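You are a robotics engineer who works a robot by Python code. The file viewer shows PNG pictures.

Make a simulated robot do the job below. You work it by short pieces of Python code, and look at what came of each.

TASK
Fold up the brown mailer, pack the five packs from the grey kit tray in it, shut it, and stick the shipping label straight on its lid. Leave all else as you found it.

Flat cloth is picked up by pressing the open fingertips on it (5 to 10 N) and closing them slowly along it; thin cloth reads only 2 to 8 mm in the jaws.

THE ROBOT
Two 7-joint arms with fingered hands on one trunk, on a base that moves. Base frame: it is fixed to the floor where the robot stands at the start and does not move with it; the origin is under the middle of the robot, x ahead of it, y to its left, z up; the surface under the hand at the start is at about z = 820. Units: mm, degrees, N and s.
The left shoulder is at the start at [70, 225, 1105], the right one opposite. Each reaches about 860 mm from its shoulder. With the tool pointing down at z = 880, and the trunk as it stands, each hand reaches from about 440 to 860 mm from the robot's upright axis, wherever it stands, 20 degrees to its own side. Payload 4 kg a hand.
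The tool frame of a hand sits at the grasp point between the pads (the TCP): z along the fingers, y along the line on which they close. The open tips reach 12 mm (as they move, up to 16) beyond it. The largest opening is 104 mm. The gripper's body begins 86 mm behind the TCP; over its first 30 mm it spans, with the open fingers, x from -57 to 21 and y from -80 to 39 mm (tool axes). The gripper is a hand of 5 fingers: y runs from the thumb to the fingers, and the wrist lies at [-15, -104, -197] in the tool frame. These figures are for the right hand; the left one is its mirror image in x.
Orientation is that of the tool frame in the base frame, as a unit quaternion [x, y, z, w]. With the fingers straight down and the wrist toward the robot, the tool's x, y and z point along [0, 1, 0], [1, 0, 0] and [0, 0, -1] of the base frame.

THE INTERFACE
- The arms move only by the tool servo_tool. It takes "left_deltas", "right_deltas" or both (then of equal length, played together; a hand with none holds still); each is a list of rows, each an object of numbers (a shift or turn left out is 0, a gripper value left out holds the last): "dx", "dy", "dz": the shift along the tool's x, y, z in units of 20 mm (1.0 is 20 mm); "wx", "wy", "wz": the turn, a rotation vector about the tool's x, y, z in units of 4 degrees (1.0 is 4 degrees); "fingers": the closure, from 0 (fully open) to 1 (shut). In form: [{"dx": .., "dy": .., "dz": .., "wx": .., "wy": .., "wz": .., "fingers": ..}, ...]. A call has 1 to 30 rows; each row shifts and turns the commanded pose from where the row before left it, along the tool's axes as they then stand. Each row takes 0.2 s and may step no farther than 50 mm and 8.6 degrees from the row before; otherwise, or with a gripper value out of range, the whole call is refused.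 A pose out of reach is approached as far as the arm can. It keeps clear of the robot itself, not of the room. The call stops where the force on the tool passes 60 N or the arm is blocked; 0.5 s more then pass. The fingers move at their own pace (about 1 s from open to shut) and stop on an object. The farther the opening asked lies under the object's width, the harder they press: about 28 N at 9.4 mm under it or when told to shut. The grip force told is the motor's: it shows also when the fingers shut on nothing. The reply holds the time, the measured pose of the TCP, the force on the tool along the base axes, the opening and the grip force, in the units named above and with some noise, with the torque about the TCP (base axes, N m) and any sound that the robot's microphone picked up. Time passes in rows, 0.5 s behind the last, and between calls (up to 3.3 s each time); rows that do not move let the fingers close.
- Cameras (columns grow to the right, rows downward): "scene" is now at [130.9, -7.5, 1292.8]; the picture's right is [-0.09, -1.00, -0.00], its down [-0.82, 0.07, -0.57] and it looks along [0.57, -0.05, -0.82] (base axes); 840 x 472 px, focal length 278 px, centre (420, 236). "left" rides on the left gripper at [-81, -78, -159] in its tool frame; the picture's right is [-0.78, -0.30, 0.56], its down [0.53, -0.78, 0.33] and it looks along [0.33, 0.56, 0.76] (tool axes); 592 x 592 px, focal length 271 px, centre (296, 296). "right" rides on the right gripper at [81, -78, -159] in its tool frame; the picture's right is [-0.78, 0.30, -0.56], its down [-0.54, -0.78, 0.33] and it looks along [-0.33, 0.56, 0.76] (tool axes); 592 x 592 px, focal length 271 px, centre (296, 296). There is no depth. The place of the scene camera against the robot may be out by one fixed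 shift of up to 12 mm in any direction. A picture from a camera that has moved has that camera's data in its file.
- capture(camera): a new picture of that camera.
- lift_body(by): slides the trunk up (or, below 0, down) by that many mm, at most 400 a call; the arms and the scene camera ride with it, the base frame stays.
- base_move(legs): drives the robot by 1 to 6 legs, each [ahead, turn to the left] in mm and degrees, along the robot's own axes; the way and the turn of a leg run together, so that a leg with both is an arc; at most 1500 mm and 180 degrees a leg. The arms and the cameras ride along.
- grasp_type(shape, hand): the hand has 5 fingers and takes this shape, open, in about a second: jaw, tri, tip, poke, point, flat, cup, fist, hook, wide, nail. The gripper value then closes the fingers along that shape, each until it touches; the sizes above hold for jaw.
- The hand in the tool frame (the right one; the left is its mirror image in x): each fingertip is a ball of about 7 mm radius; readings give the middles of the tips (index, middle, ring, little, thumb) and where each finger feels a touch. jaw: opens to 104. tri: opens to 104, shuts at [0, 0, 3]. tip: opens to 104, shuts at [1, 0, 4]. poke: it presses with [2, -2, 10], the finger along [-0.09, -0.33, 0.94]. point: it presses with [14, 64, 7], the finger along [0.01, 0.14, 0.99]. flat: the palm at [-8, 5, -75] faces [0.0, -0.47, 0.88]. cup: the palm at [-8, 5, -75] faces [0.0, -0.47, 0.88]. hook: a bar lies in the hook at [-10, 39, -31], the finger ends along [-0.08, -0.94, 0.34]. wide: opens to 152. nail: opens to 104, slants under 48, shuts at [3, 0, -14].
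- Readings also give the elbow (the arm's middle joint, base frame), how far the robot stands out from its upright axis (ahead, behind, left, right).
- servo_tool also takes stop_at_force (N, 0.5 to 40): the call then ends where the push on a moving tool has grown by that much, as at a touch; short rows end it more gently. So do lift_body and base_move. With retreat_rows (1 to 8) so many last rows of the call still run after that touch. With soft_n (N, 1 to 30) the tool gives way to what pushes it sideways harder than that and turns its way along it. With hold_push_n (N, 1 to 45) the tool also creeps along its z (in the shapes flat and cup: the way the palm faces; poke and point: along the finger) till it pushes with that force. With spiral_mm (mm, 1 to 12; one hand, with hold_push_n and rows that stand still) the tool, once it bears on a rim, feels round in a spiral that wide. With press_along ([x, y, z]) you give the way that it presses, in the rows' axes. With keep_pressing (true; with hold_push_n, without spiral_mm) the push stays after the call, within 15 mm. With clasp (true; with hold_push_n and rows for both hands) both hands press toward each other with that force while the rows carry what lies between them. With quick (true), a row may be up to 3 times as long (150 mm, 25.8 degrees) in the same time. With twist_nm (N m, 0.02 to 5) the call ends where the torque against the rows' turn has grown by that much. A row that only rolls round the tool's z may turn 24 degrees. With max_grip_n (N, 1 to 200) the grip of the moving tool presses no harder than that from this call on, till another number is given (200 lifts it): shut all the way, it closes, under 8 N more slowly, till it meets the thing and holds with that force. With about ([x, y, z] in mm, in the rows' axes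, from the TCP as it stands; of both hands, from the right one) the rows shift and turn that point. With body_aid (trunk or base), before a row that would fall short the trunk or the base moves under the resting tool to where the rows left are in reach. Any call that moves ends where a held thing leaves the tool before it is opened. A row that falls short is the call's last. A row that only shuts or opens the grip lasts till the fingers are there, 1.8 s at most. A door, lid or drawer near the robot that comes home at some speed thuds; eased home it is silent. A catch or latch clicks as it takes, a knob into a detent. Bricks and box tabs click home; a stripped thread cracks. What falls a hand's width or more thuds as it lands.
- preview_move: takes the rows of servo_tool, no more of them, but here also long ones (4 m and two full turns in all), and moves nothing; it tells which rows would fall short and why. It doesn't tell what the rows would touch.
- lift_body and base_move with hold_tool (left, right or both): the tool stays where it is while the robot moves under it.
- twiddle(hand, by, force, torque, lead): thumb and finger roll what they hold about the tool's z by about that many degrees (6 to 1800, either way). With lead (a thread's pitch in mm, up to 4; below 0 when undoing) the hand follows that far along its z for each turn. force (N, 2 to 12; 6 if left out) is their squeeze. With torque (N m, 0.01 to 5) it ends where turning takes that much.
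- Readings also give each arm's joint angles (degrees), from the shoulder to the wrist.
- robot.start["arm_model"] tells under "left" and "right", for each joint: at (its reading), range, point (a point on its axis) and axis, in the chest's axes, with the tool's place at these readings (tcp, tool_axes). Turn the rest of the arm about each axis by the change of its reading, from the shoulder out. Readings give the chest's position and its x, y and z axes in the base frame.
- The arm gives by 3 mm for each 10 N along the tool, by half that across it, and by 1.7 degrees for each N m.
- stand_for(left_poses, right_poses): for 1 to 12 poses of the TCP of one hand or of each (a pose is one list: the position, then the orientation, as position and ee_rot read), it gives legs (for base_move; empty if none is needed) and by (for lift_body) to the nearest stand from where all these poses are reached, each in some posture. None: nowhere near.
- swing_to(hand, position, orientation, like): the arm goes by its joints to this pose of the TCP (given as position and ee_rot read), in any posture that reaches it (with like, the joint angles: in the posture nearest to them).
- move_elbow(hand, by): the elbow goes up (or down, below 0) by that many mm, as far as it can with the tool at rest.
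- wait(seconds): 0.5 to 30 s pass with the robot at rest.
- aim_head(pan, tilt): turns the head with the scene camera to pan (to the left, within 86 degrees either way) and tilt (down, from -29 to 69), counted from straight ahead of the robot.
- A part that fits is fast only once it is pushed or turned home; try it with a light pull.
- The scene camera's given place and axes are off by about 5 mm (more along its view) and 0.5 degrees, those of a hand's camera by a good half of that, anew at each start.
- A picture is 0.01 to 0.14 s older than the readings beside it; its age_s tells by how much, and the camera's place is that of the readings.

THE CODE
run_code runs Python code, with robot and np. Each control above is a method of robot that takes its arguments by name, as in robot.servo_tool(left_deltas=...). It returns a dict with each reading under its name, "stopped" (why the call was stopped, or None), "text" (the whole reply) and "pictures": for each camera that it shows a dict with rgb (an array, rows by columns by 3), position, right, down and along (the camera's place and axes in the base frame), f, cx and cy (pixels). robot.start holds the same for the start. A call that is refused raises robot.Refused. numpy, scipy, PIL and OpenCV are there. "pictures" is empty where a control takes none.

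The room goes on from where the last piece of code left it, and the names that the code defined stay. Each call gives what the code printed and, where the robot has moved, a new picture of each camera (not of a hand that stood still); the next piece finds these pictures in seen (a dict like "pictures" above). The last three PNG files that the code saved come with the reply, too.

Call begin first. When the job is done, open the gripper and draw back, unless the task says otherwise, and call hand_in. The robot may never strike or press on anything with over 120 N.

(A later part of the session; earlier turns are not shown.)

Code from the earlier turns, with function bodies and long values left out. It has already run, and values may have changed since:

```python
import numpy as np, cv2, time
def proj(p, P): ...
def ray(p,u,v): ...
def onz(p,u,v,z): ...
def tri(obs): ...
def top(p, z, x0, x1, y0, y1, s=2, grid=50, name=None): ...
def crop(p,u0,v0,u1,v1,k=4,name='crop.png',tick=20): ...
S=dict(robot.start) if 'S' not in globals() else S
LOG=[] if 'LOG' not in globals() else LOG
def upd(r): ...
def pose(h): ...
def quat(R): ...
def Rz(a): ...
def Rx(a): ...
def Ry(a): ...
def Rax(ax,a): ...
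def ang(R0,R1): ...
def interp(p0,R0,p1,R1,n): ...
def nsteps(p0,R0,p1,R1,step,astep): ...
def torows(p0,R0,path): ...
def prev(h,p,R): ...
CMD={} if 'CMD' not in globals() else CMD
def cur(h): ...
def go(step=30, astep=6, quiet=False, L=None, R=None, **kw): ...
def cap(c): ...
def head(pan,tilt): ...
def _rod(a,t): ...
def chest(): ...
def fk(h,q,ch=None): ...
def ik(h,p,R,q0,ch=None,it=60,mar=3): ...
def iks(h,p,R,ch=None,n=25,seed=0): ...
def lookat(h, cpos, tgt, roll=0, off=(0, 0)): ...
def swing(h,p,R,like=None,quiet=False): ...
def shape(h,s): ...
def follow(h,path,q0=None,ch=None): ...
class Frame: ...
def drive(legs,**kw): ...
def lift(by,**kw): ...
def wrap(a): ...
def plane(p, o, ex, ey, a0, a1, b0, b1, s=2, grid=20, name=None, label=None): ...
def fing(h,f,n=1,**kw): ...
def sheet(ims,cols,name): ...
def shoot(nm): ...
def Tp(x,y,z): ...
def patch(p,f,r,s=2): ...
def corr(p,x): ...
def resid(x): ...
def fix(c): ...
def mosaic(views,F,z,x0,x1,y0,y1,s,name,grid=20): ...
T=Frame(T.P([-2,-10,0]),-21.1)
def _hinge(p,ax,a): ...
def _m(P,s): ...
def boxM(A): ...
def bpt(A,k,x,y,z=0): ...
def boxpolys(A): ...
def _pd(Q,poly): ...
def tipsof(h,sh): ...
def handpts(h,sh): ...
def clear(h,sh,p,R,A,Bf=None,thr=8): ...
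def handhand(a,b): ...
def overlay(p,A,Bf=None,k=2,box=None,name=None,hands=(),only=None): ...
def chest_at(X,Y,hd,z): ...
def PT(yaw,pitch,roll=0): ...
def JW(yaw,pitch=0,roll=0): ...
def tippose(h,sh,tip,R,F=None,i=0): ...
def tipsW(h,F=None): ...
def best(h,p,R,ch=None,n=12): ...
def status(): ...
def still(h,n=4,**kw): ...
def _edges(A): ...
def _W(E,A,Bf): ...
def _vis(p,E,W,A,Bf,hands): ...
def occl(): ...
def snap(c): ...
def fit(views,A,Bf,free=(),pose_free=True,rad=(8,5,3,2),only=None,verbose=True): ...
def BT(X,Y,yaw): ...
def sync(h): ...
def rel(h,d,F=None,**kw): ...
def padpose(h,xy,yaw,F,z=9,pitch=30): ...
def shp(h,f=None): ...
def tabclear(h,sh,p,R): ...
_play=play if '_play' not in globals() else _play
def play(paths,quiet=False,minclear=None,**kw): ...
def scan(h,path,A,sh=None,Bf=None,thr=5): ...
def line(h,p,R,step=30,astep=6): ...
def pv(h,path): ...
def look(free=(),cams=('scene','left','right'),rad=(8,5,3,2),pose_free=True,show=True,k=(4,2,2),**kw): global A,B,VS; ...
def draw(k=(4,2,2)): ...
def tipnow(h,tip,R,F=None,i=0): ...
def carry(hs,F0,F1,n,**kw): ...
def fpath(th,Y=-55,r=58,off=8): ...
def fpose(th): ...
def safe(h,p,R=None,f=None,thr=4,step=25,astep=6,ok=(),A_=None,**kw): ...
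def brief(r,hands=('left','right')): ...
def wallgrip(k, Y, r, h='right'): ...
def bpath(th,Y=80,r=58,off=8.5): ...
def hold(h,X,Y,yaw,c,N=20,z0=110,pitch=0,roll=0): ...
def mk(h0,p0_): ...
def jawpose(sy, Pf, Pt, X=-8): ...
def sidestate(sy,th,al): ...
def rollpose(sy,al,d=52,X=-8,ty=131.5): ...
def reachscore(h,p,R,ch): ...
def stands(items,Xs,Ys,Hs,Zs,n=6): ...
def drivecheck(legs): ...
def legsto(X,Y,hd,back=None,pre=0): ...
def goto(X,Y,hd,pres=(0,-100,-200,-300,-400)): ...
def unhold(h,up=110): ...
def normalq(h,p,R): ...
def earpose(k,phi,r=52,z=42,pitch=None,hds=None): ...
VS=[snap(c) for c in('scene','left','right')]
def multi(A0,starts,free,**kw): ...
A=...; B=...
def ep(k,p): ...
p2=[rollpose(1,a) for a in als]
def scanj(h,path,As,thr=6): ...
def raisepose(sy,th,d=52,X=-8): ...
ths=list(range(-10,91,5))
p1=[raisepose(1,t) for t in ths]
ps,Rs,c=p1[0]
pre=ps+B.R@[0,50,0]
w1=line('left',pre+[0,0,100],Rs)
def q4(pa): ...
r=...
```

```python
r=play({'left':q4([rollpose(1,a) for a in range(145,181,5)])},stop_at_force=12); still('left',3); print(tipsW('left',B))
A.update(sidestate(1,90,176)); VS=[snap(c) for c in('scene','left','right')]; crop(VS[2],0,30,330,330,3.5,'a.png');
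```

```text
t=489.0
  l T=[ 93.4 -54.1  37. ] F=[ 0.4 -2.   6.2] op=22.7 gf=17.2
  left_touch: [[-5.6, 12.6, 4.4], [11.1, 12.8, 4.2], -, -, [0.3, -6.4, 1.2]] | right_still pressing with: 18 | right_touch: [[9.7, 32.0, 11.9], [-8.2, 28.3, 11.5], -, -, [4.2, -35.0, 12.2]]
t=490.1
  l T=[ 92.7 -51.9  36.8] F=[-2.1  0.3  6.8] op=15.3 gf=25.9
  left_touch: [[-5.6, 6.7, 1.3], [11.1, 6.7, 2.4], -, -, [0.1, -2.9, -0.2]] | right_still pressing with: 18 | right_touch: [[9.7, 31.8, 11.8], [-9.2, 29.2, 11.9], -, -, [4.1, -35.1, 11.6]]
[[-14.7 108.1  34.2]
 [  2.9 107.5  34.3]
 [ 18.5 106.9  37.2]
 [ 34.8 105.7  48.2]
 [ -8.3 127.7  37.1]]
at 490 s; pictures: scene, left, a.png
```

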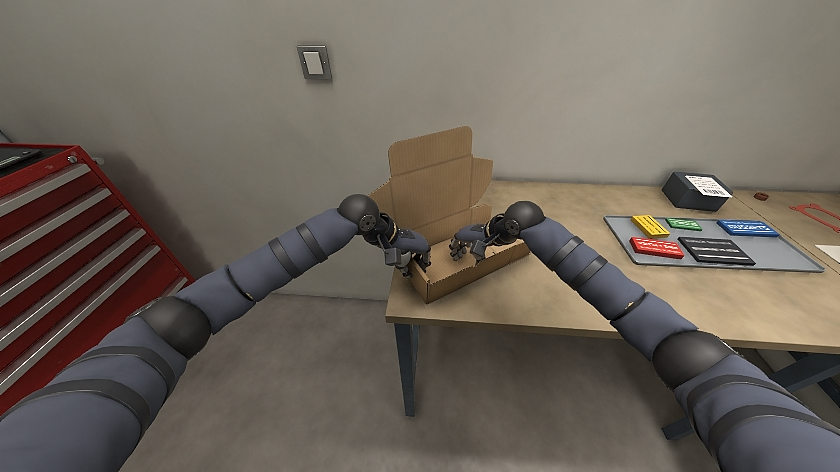

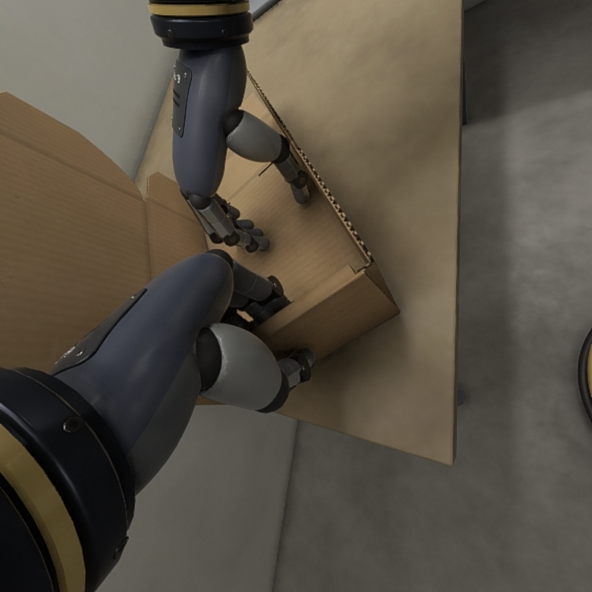

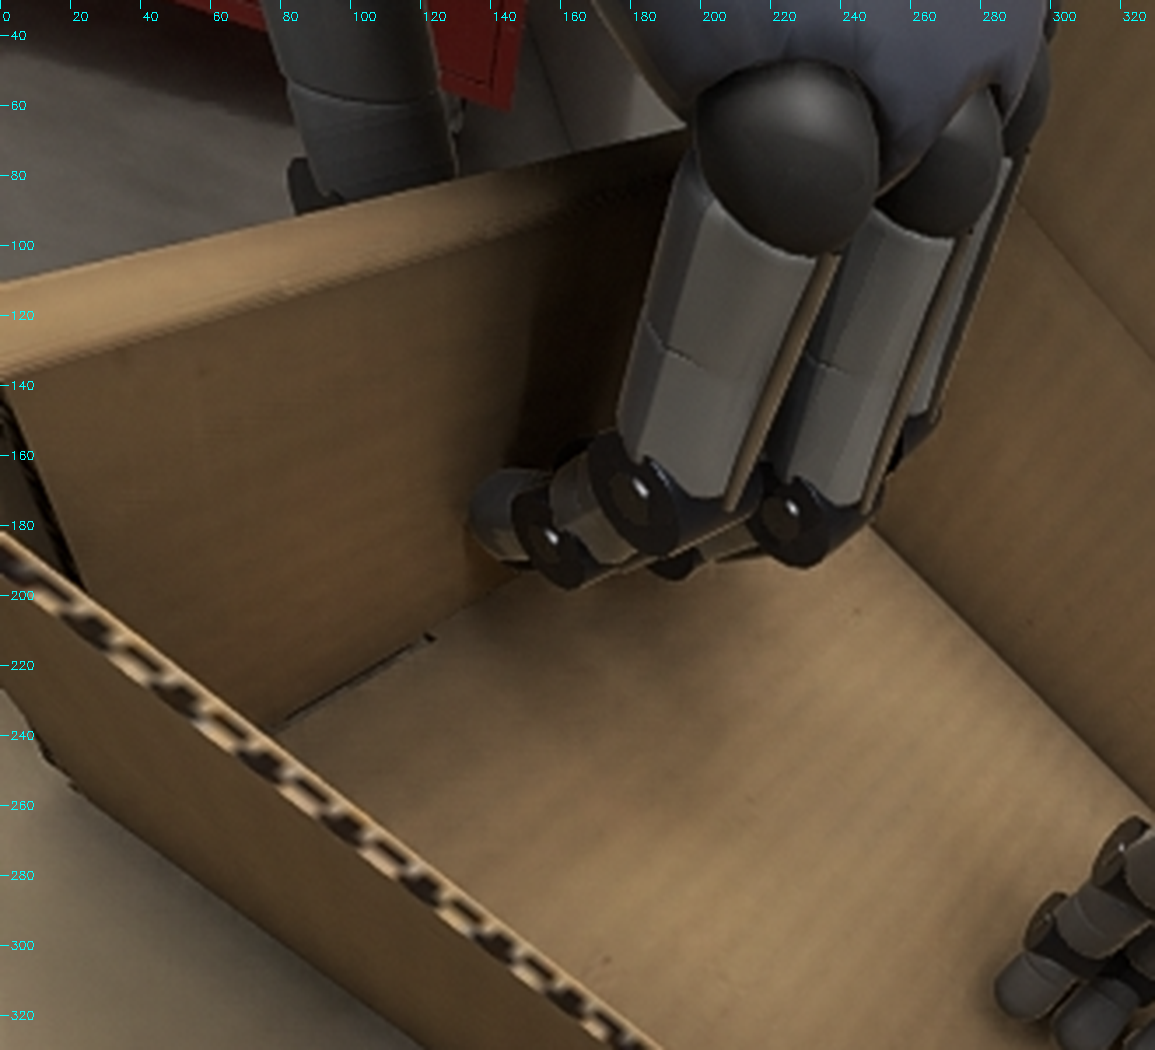

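```python
print([k for k in r.keys() if 'left' not in k and 'right' not in k])
r=fing('left',1.0,n=3); print(tipsW('left',B))
p=snap('right'); a1=crop(p,0,30,330,330,2.4,None)
r=fing('left',0.6,n=3); still('left',3)
p=snap('right'); a2=crop(p,0,30,330,330,2.4,None); sheet([a1,a2],2,'a.png')
```

```text
['stopped', 'text', 't', 'robot x, y, heading', 'stands out', 'chest position', 'chest axes', 'head pan, tilt', 'stops so far', 'pictures']
t=490.9
  l T=[ 92.6 -52.   37.2] F=[-3.6  2.9  6.7] op=12.3 gf=27.8
  left_touch: [[-6.7, 6.4, 3.0], [10.5, 6.7, 3.6], [28.2, 6.6, -1.3], -, [-0.2, -3.0, 0.1]] | right_still pressing with: 18 | right_touch: [[10.1, 32.4, 12.5], [-7.5, 29.3, 12.4], -, -, [3.7, -35.1, 12.1]]
[[-16.  108.8  34.7]
 [  3.4 108.2  35.1]
 [ 19.4 108.   37.8]
 [ 33.6 107.1  48.9]
 [ -9.  126.3  36.9]]
t=493.7
  l T=[ 91.8 -52.2  36. ] F=[-0.3  0.1  0.2] op=40.8 gf=0.0
  right_still pressing with: 18 | right_touch: [[10.4, 32.1, 12.3], [-8.3, 29.0, 12.4], -, -, [4.5, -35.3, 11.6]]
t=494.8
  l T=[ 91.6 -52.2  36.1] F=[-0.1 -0.   0.1] op=40.8 gf=0.0
  right_still pressing with: 18 | right_touch: [[9.9, 33.1, 12.8], [-8.7, 29.8, 11.7], -, -, [4.0, -35.4, 11.8]]
at 495 s; pictures: scene, left, a.png
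```

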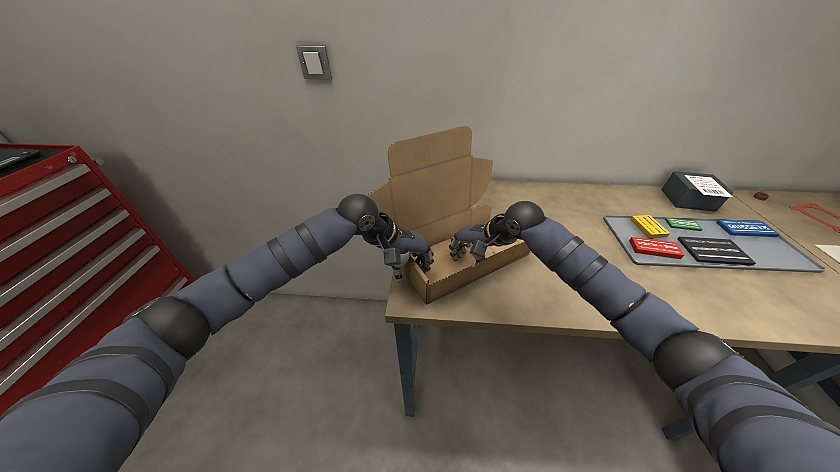

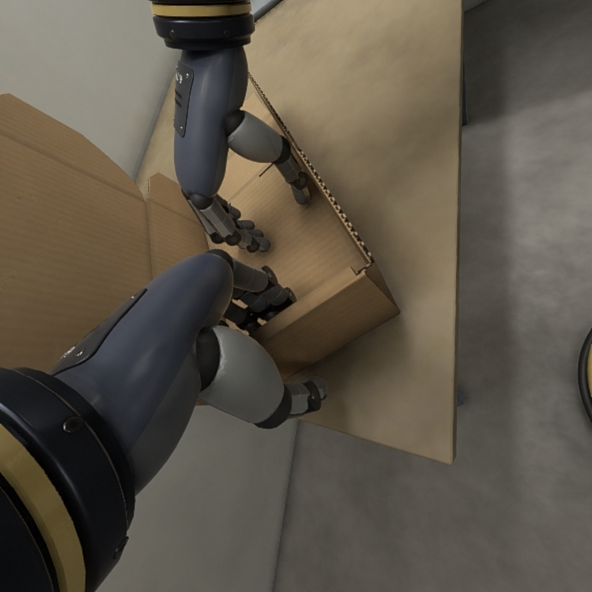

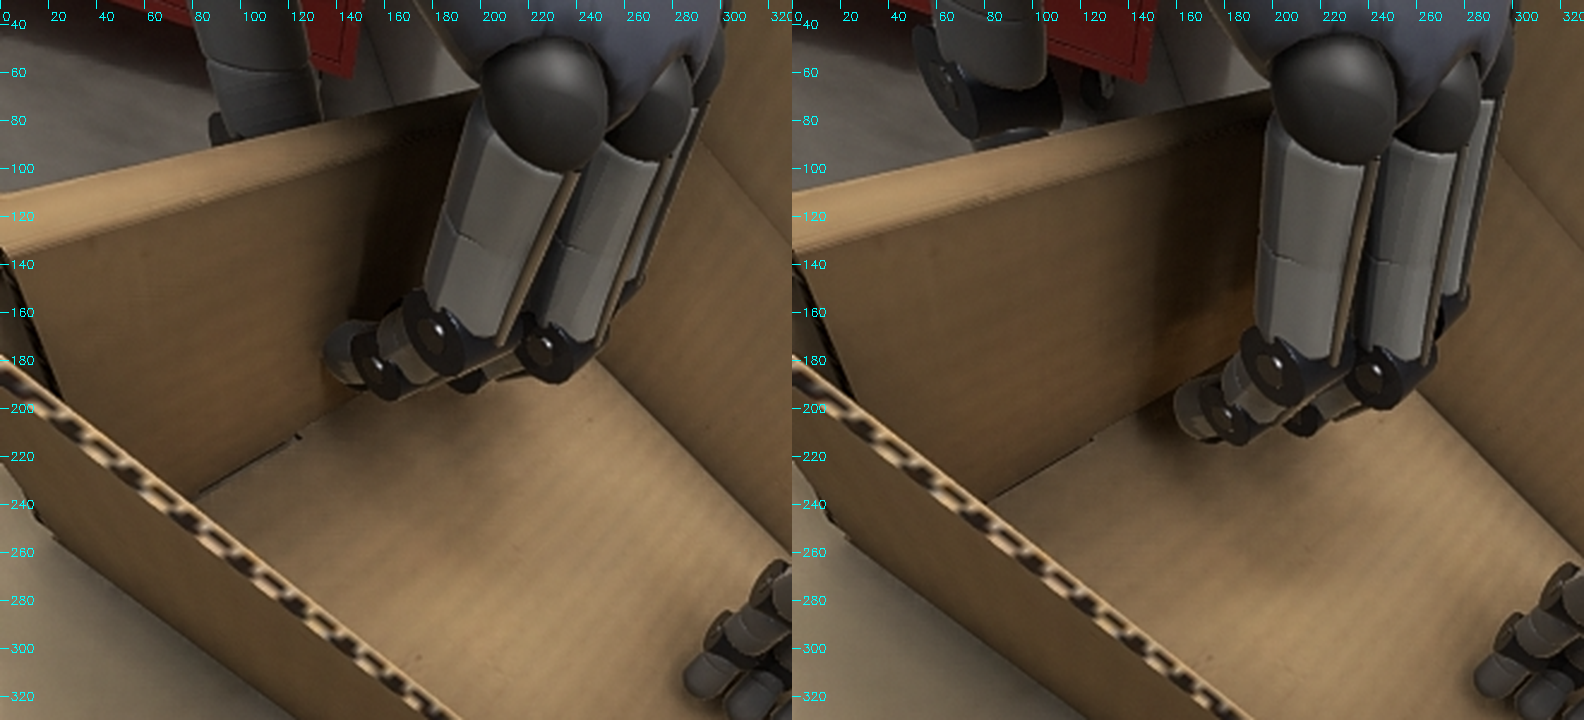

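```python
KNOWN=set(S.keys())
print([k for k in KNOWN if 'left' not in k and 'right' not in k])
def upd(r):
    LOG.append(r['text'])
    for k,v in r.items():
        if k!='pictures': S[k]=v
    for l in r['text'].split('\n'):
        if any(w in l.lower() for w in('sound','heard','click','thud','crack','microphone')): print('  SOUND:',l)
    return r
A.update(sidestate(1,90,179))
rel('left',[0,0,100]); safe('left',B.P([-60,260,170]),B.M(JW(-75,10)))
look(free=['sl','il','b','f'],show=False); crop(VS[2],0,30,330,330,3.5,'a.png'); overlay(VS[1],A,k=3,name='b.png');
```

```text
['pictures', 'stops so far', 'chest position', 'arm_model', 'head pan, tilt', 't', 'stands out', 'text', 'taken', 'chest axes', 'stopped', 'robot x, y, heading']
t=496.1
  l T=[ 92.1 -52.6 133.2] F=[-0.2 -0.5  0.6] op=40.8 gf=0.1
  right_still pressing with: 18 | right_touch: [[9.4, 31.4, 11.9], [-8.5, 29.8, 11.6], -, -, [3.7, -35.2, 11.7]]
preview left OK
t=498.0
  l T=[-30.4  34.2 173.7] F=[-0.2 -0.1  0.5] op=40.8 gf=0.1
  right_still pressing with: 18 | right_touch: [[9.7, 31.8, 12.4], [-8.3, 30.3, 11.7], -, -, [3.3, -36.0, 12.1]]
fit T [ 166.2 -144.8] yaw 34.1 {'sl': (90.5, 51), 'il': (88.4, 46), 'b': (84.7, 26), 'f': (85.7, 129)} n 566 inl 0.88
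at 498 s; pictures: scene, left, a.png, b.png
```

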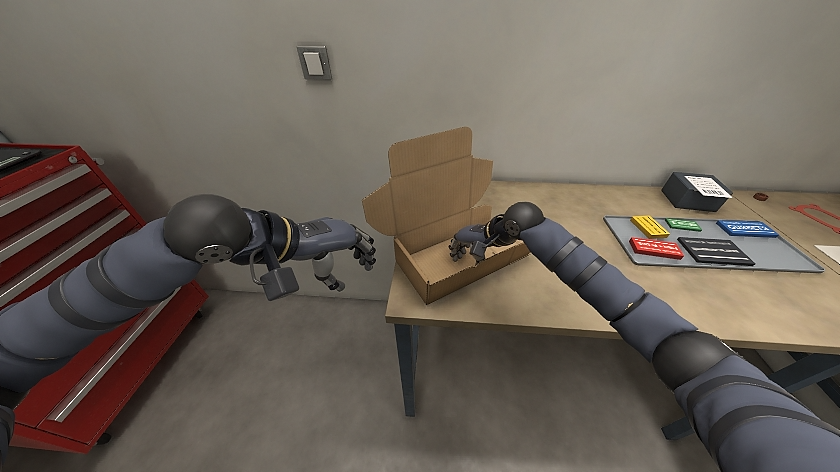

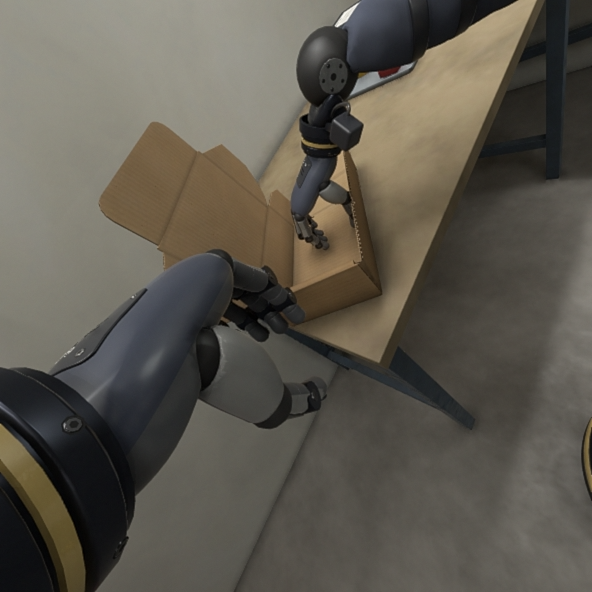

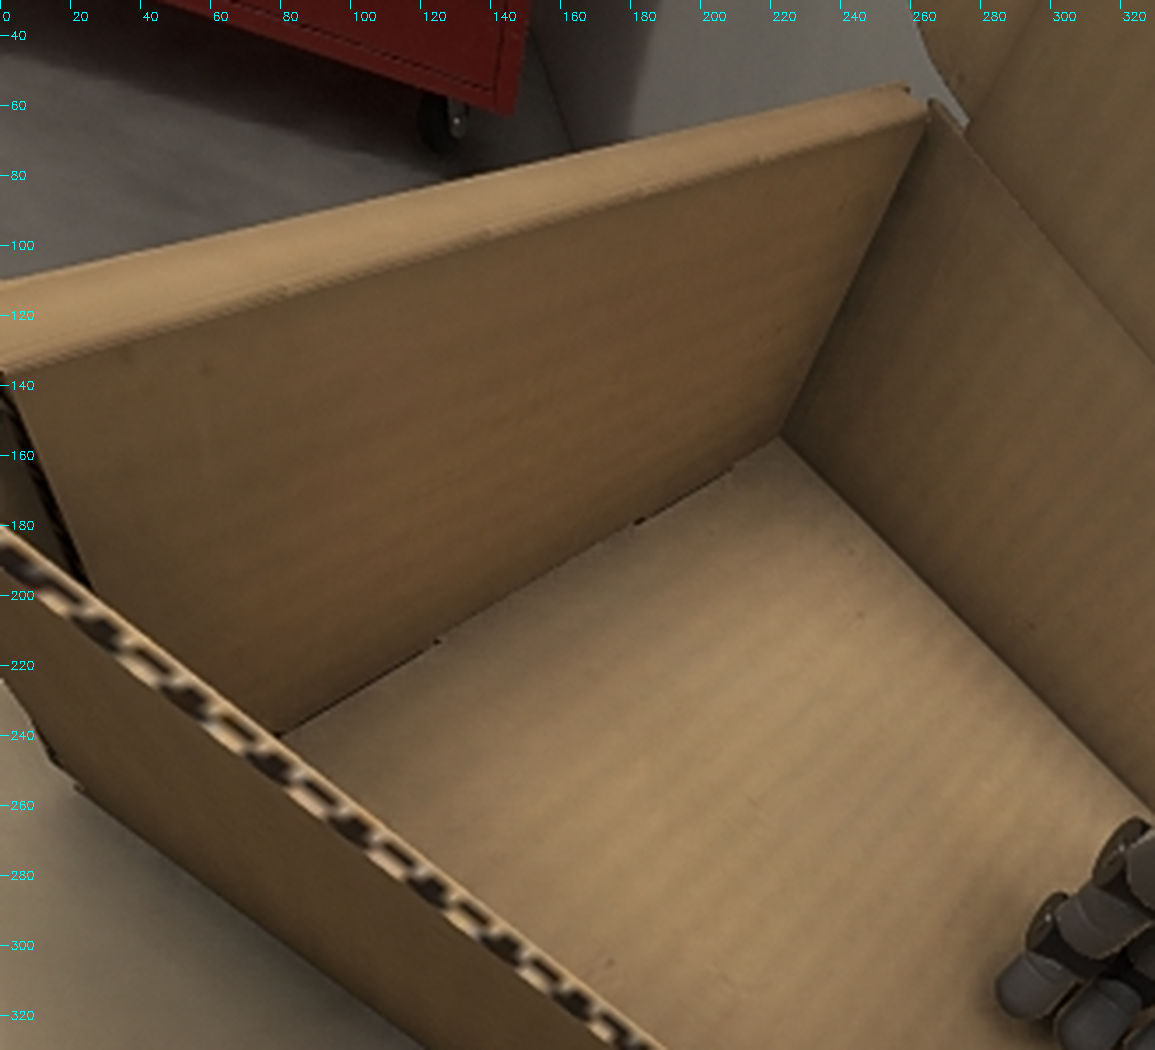

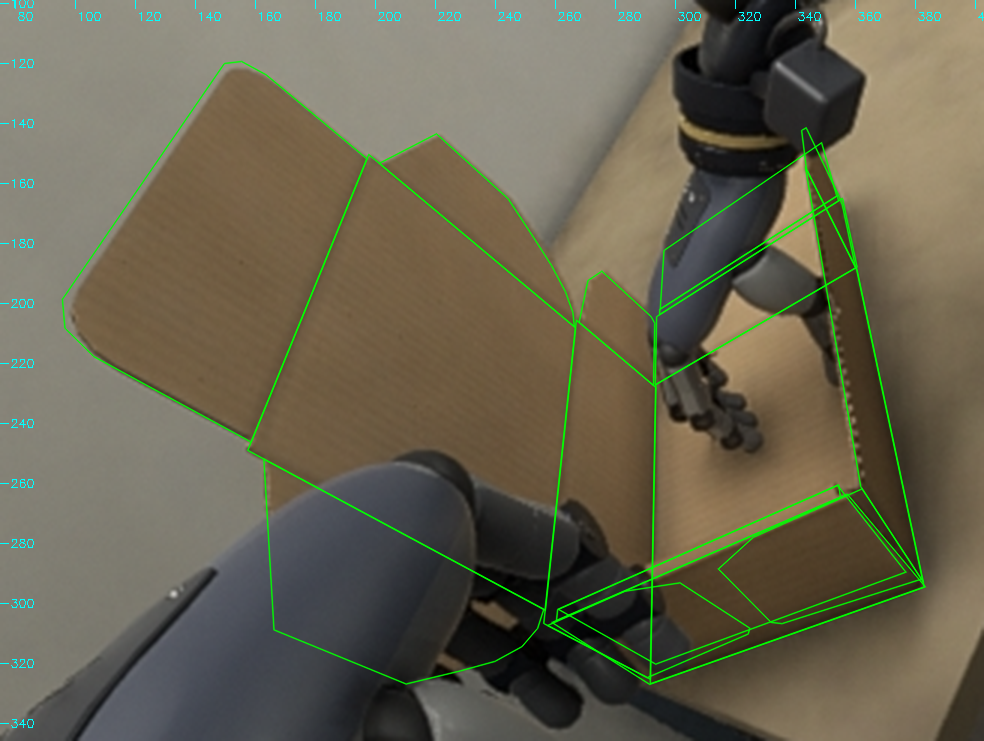

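```python
CMD.pop('right',None); p,R=pose('right'); _play({'right':[(p+[0,0,d]+B.R@[d/2,0,0],R) for d in (8,16,24,30)]},quiet=True); sync('right')
safe('right',B.P([-15,-30,120]),thr=0,quiet=True)
safe('right',B.P([-35,-90,120]),B.M(JW(60)),f=1.0,quiet=True)
look(free=['f','b'],show=False)
pg_,Rg=wallgrip('f',32,48)
safe('left',pg_+[0,0,90],Rg,f=0.56,quiet=True); sync('left'); safe('left',pg_,Rg,step=15,quiet=True); sync('left')
for X in(-40,-45,-50): print(X,clear('right',1.0,B.P([X,-90,48]),B.M(JW(60)),A,thr=12))
print(handhand(('left',1.0,pg_,Rg),('right',1.0,B.P([-45,-90,48]),B.M(JW(60))))); status()
```

```text
!! off right [ -3.   -0.5 -14.9] 0.8
preview right OK
preview right OK
fit T [ 166.2 -145.5] yaw 34.2 {'f': (85.2, 144), 'b': (84.3, 48)} n 793 inl 0.87
preview left OK
preview left OK
-40 []
-45 []
-50 []
(13, 'cam', 'cam')
robot T [-474.2 -115.5] 4.7 chest z 1157.2
  left T [  82.3 -169.4   47.8] q [77.1, -7.6, -93.2, 75.9, 39.1, -102.2, 111.1] el [-100.7   76.8  262.3] jaw
  right T [ 189.7 -239.4  120.8] q [70.8, 22.8, -43.2, 50.1, 86.0, -93.6, -69.3] el [ -77.6 -426.7  247.3] jaw
at 510 s; pictures: scene, right, left
```

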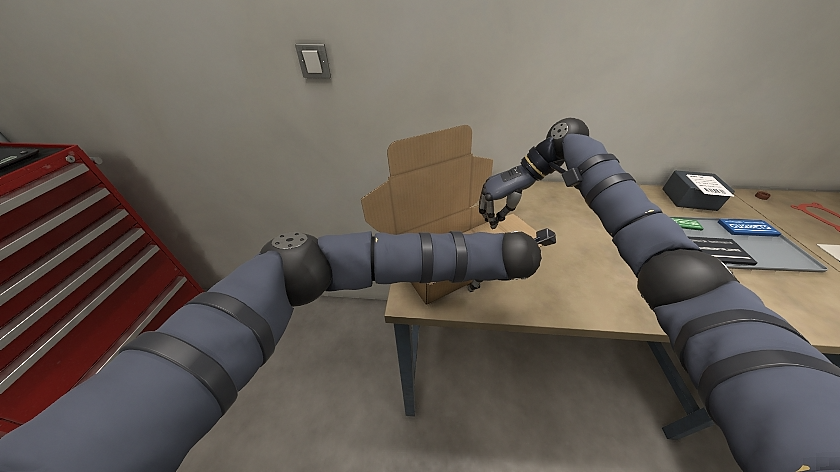

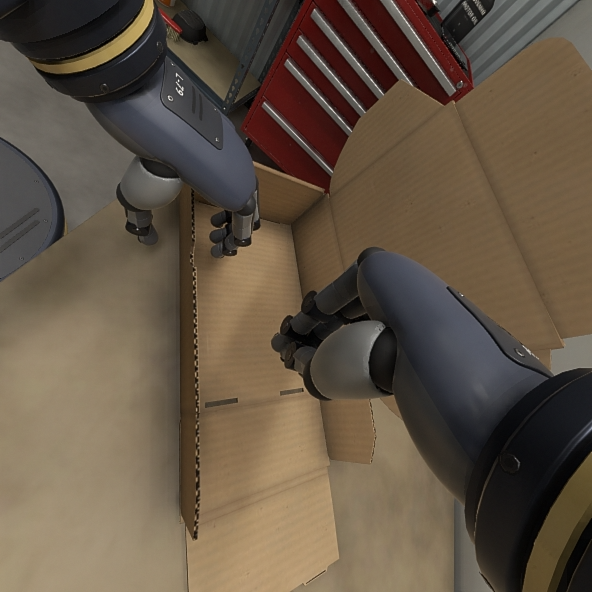

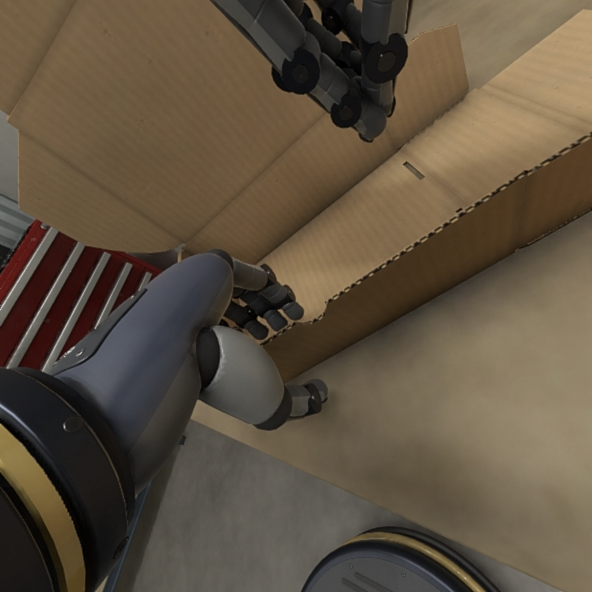

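```python
safe('right',T.P([20,-470,200]),T.M(JW(45)),f=0.5)
fing('left',1.0,n=2,quiet=True)
B0=B; B1=BT(150,-155,-5)
r=carry(('left',),B0,B1,28); upd(robot.wait(seconds=3))
VS=[snap(c) for c in('scene','left','right')]
A,B=multi(A,[(BT(150,-155+d,-5+d),{}) for d in(0,8,16)],['f','b'],rad=(25,16,10,5,3,2)); overlay(VS[0],A,k=4,name='a.png');
```

```text
preview right OK
t=512.6
  r T=[  22.  -470.8  202.4] F=[ 0.4 -0.2  0.2] op=50.6 gf=0.0
t=521.2
  l T=[  67.9 -120.9   49. ] F=[ 0.2  0.2 -0.1] op=0.1 gf=28.0
  left_touch: [[-6.6, 2.7, 3.8], [10.0, -0.4, 2.4], [26.1, -4.8, -1.2], -, [0.0, -1.9, 1.9]]
487 fit T [ 151.4 -140.9] yaw 7.6 {'f': (86.8, 73), 'b': (84.2, 55)} n 560 inl 0.87
482 fit T [ 151.4 -140.9] yaw 7.6 {'f': (86.8, 73), 'b': (84.1, 54)} n 560 inl 0.86
482 fit T [ 151.4 -140.9] yaw 7.6 {'f': (86.9, 73), 'b': (84.1, 54)} n 560 inl 0.86
at 524 s; pictures: scene, right, left, a.png
```

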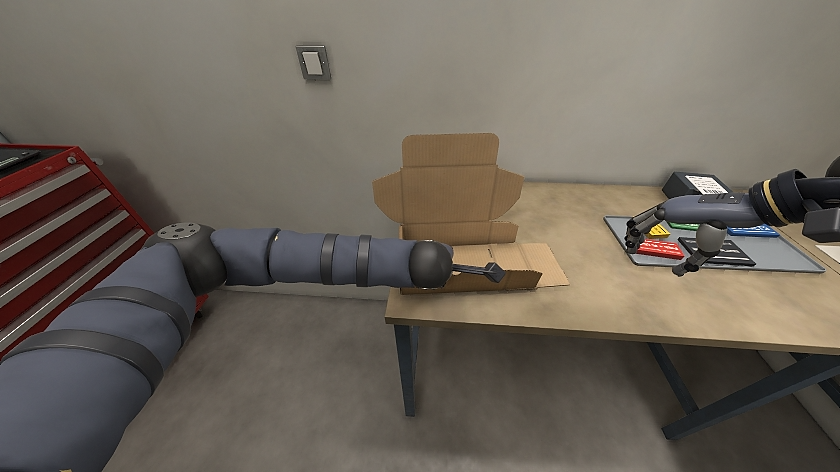

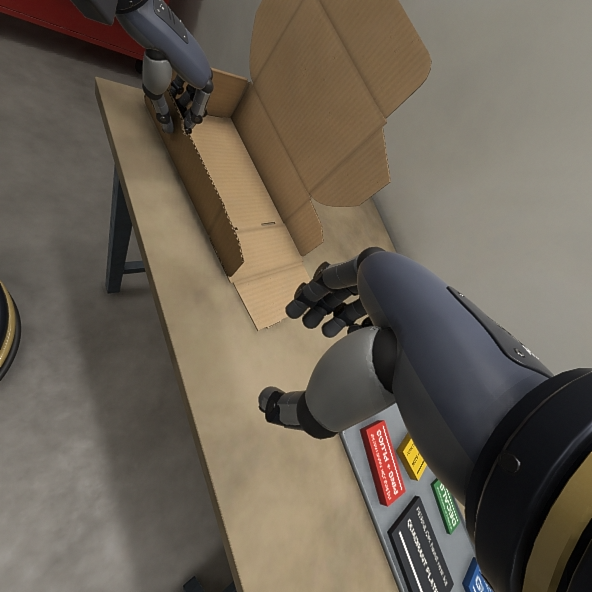

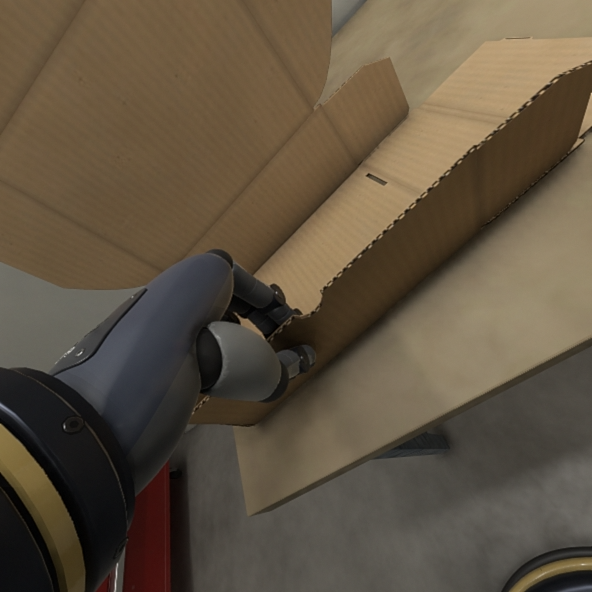

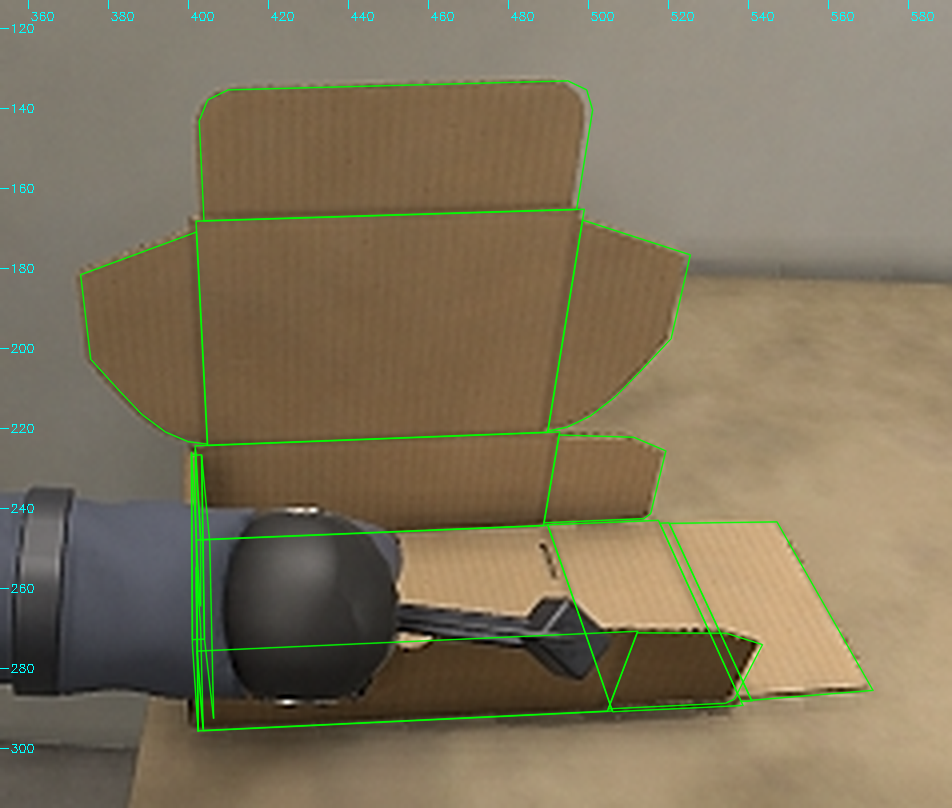

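```python
B1=BT(130,-150,-46); p,R=cur('left'); print(best('left',B1.P(B.ip(p)),B1.M(B.iM(R))))
assert pv('left',interp(p,R,B1.P(B.ip(p)),B1.M(B.iM(R)),8))
r=carry(('left',),B,B1,30); upd(robot.wait(seconds=2))
VS=[snap(c) for c in('scene','left','right')]
A,B=multi(A,[(BT(130,-150+d,-46+d),{}) for d in(-4,0,6)],['f','b','efr'],rad=(16,10,5,3,2)); overlay(VS[0],A,k=4,name='a.png'); status()
```

```text
(45, [52, 22, -53, 89, 63, -65, -14], 'el', [-176, 241, 159])
preview left OK
t=530.5
  l T=[ 96.3 -71.3  46.6] F=[-0.6  0.2 -0.8] op=0.2 gf=28.3
  left_touch: [[-6.6, 3.7, 3.4], [9.4, -0.2, 2.9], [26.2, -3.3, 0.2], -, [0.0, -1.4, 1.8]]
608 fit T [ 126.8 -152.3] yaw -46.6 {'f': (87.8, 74), 'b': (83.6, 71), 'efr': (-1.8, 36)} n 724 inl 0.84
608 fit T [ 126.8 -152.3] yaw -46.6 {'f': (87.8, 75), 'b': (83.6, 71), 'efr': (-1.9, 36)} n 724 inl 0.84
608 fit T [ 126.8 -152.3] yaw -46.6 {'f': (87.9, 76), 'b': (83.6, 71), 'efr': (-1.9, 37)} n 724 inl 0.84
robot T [-474.2 -115.5] 4.7 chest z 1161.1
  left T [ 96.2 -71.2  46.6] q [87.3, 28.7, -104.5, 89.5, 89.7, -32.0, -3.0] el [-135.7  276.7  319.3] jaw
  right T [  21.5 -470.2  201.9] q [32.4, 85.3, -18.7, 107.3, 103.6, -69.5, -21.6] el [-326.6 -660.7  323.4] jaw
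at 533 s; pictures: scene, left, a.png
```

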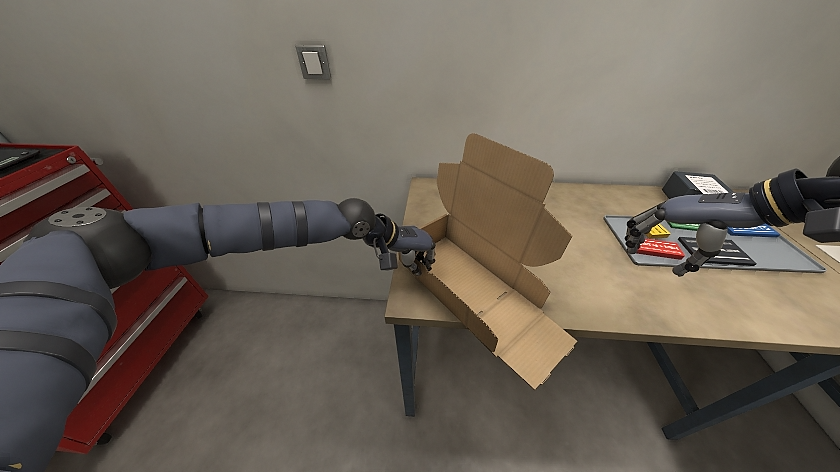

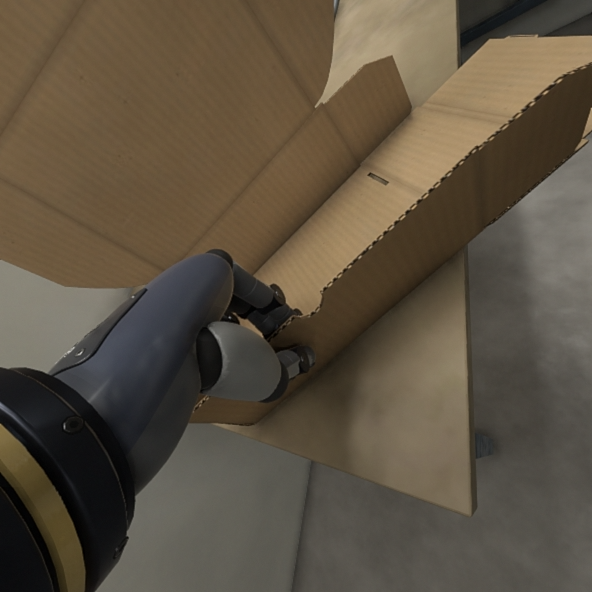

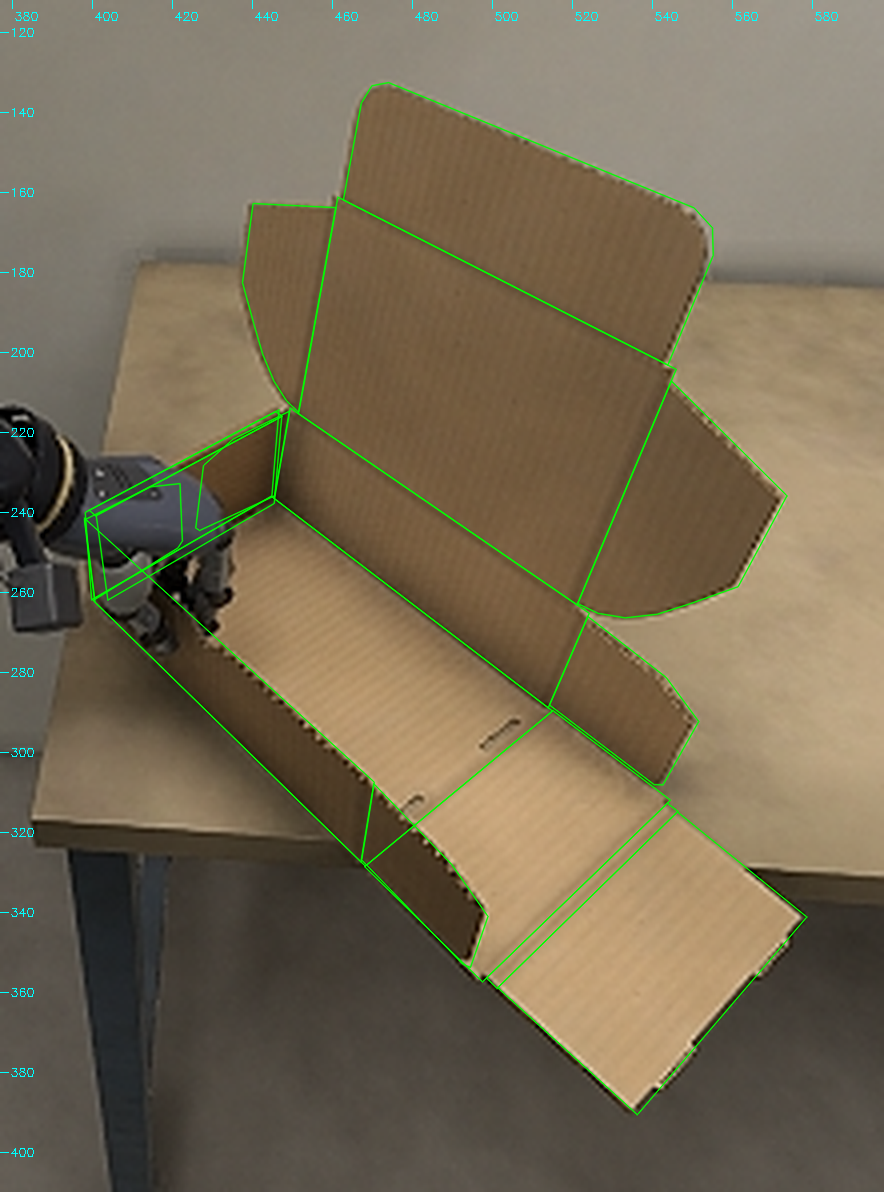

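```python
A['efr']=0
go(L=(None,B.M(JW(0,2))),astep=3,quiet=True); fing('left',0.56,n=2,quiet=True); rel('left',[0,0,80],quiet=True)
look(free=['f','b'],show=False)
hold('left',-26,25,-15,0.48,18,z0=125)
shape('right','point')
look(free=['f','b'],show=False)
def ep(k,p): return earpose(k,p,r=57,z=np.interp(p,[10,70],[24,42]),pitch=40,hds=[-62,-90] if k[1]=='f' else [-120,-85])
ph=list(range(-10,135,4)); path=[ep('ebr',p) for p in ph]
print(scan('right',path,[dict(A,ebr=max(p,0)) for p in ph],'point',thr=8), min(handhand(('right','point',*p),('left',shp('left'),*pose('left'))) for p in path))
ps,Rs=ep('ebr',-15)
w=line('right',ps+B.R@[10,-90,40],Rs); print(scan('right',w,A,'point')); pv('right',w+[(ps,Rs)]+path[::2])
```

```text
fit T [ 135.1 -147.8] yaw -42.0 {'f': (86.9, 130), 'b': (84.6, 73)} n 775 inl 0.85
preview left OK
preview left OK
t=543.0 STOP stopped in row 10 (left hand): the force on the tool changed by as much as was asked; the 
  l T=[ 130.7 -109.9   13.1] F=[0.1 0.7 0.9] op=53.7 gf=0.1
  left_touch: [-, [8.9, 33.5, 11.1], -, -, -]
t=544.9
  l T=[ 131.9 -112.2   12.2] F=[-1.1  1.2 15.1] op=54.7 gf=0.1
  left_still pressing with: 18 | left_touch: [[-9.9, 36.2, 13.0], [8.0, 35.0, 11.4], -, -, [-3.8, -40.0, 11.9]]
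[[  4.2   9.9   8.2]
 [  9.   25.9   7.9]
 [ 14.8  42.1  11.7]
 [ 19.3  55.1  25. ]
 [-61.   33.6   9.6]]
right point None [[13.7, 63.0, -0.1], [-9.1, -6.0, -55.7], [-25.0, -11.8, -58.7], [-37.5, -9.9, -61.3], [18.6, 33.1, -28.0]]
fit T [ 134.3 -145.7] yaw -41.6 {'f': (86.5, 106), 'b': (84.0, 45)} n 665 inl 0.79
{'ebr': ('indexT', -2, 3), 'wr': ('palm', 3, 36)} (74, 'indexT', 'index1')
{}
preview right OK
at 546 s; pictures: scene, right, left
```

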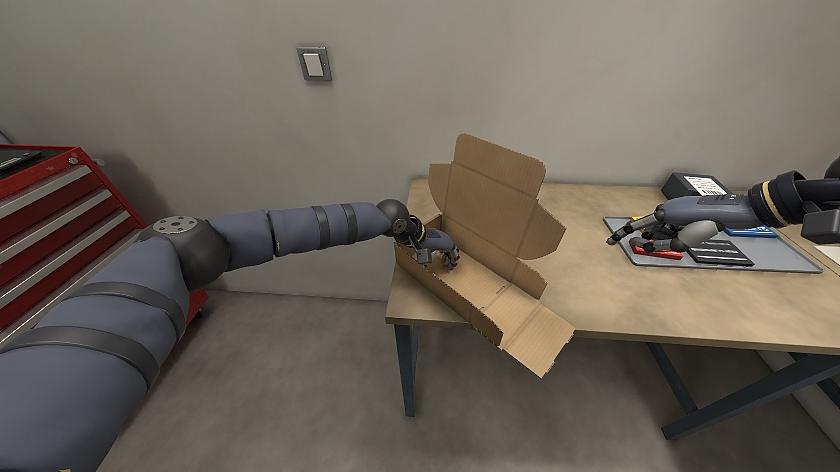

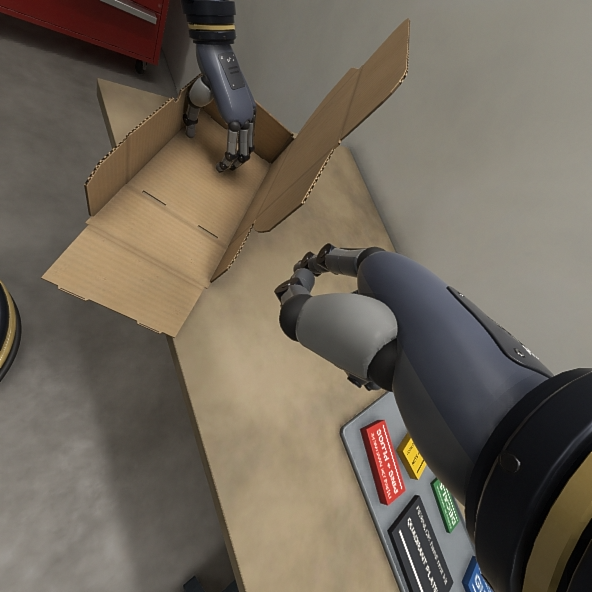

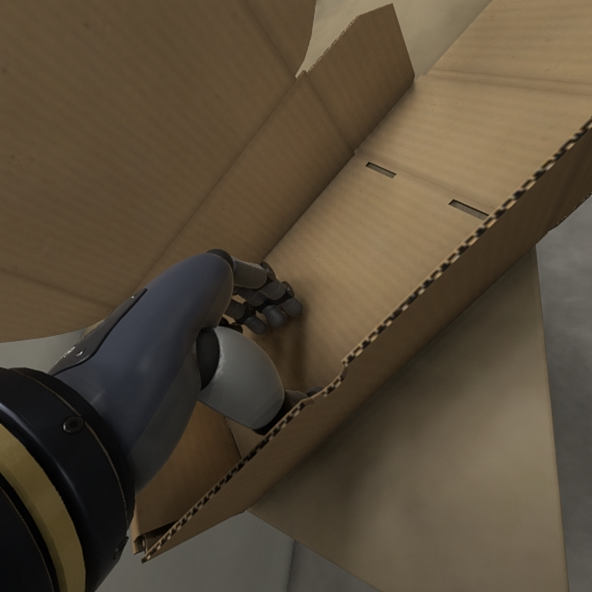

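```python
def ep(k,p): return earpose(k,p,r=57,z=np.interp(p,[10,70],[24,42]),pitch=40,hds=[-62,-90] if k[1]=='f' else [-120,-80])
def foldear(k,end=134):
    h='left' if k[2]=='l' else 'right'; sy=1 if h=='left' else -1
    path=[ep(k,p) for p in range(-10,end+1,4)]
    assert pv(h,path)
    r=play({h:path},stop_at_force=4.5); still(h,4)
    if r['stopped']: return r
    A[k]=127; look(free=[k],rad=(12,8,5,3,2),show=False)
    rel(h,[0,80*sy,10],F=B,step=8,quiet=True)
    A[k]=90; look(free=[k,'b','f'],rad=(16,10,5,3,2),show=False); overlay(VS[1 if h=='right' else 2],A,k=2,name='a.png'); status(); return r
ps,Rs=ep('ebr',-15)
safe('right',ps+B.R@[10,-90,40],Rs,quiet=True); sync('right'); safe('right',ps,Rs,quiet=True); sync('right'); print(S['right_fingertips'])
r=foldear('ebr')
```

```text
preview right OK
preview right OK
[[13.4, 62.5, 0.3], [-9.9, -7.0, -57.3], [-25.0, -10.0, -63.3], [-36.3, -9.6, -67.6], [17.1, 30.3, -26.8]]
preview right OK
t=560.5
  r T=[  64.3 -278.7   17.6] F=[-0.2  0.2 -0.1] op=0.0 gf=0.1
  left_still pressing with: 18 | left_touch: [-, [7.9, 32.5, 12.2], -, -, [-3.7, -38.4, 11.8]] | right_touch: [[9.7, 69.3, 5.1], -, -, -, -]
t=561.4
  r T=[  64.7 -278.6   17.8] F=[-0.6 -0.2 -0.2] op=95.9 gf=0.1
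  left_still pressing with: 18 | left_touch: [-, [7.9, 33.4, 12.1], -, -, [-3.4, -39.3, 11.0]] | right_touch: [[11.4, 69.0, 5.5], -, -, -, -]
fit T [ 134.7 -146. ] yaw -41.4 {'ebr': (129.1, 25)} n 527 inl 0.74
fit T [ 134.8 -146.6] yaw -41.7 {'ebr': (90.8, 45), 'b': (84.0, 22), 'f': (86.6, 132)} n 622 inl 0.83
robot T [-474.3 -115.5] 4.8 chest z 1163.1
  left T [ 131.6 -109.7   13.4] q [82.0, 15.5, -101.8, 71.4, 91.4, -37.7, -7.2] el [-111.5  206.7  293.4] jaw
  right T [  11.2 -338.    26. ] q [-4.0, 73.1, -21.2, 122.0, 52.5, -19.8, 10.7] el [-346.3 -648.1  239.9] point
at 564 s; pictures: scene, right, left, a.png
```

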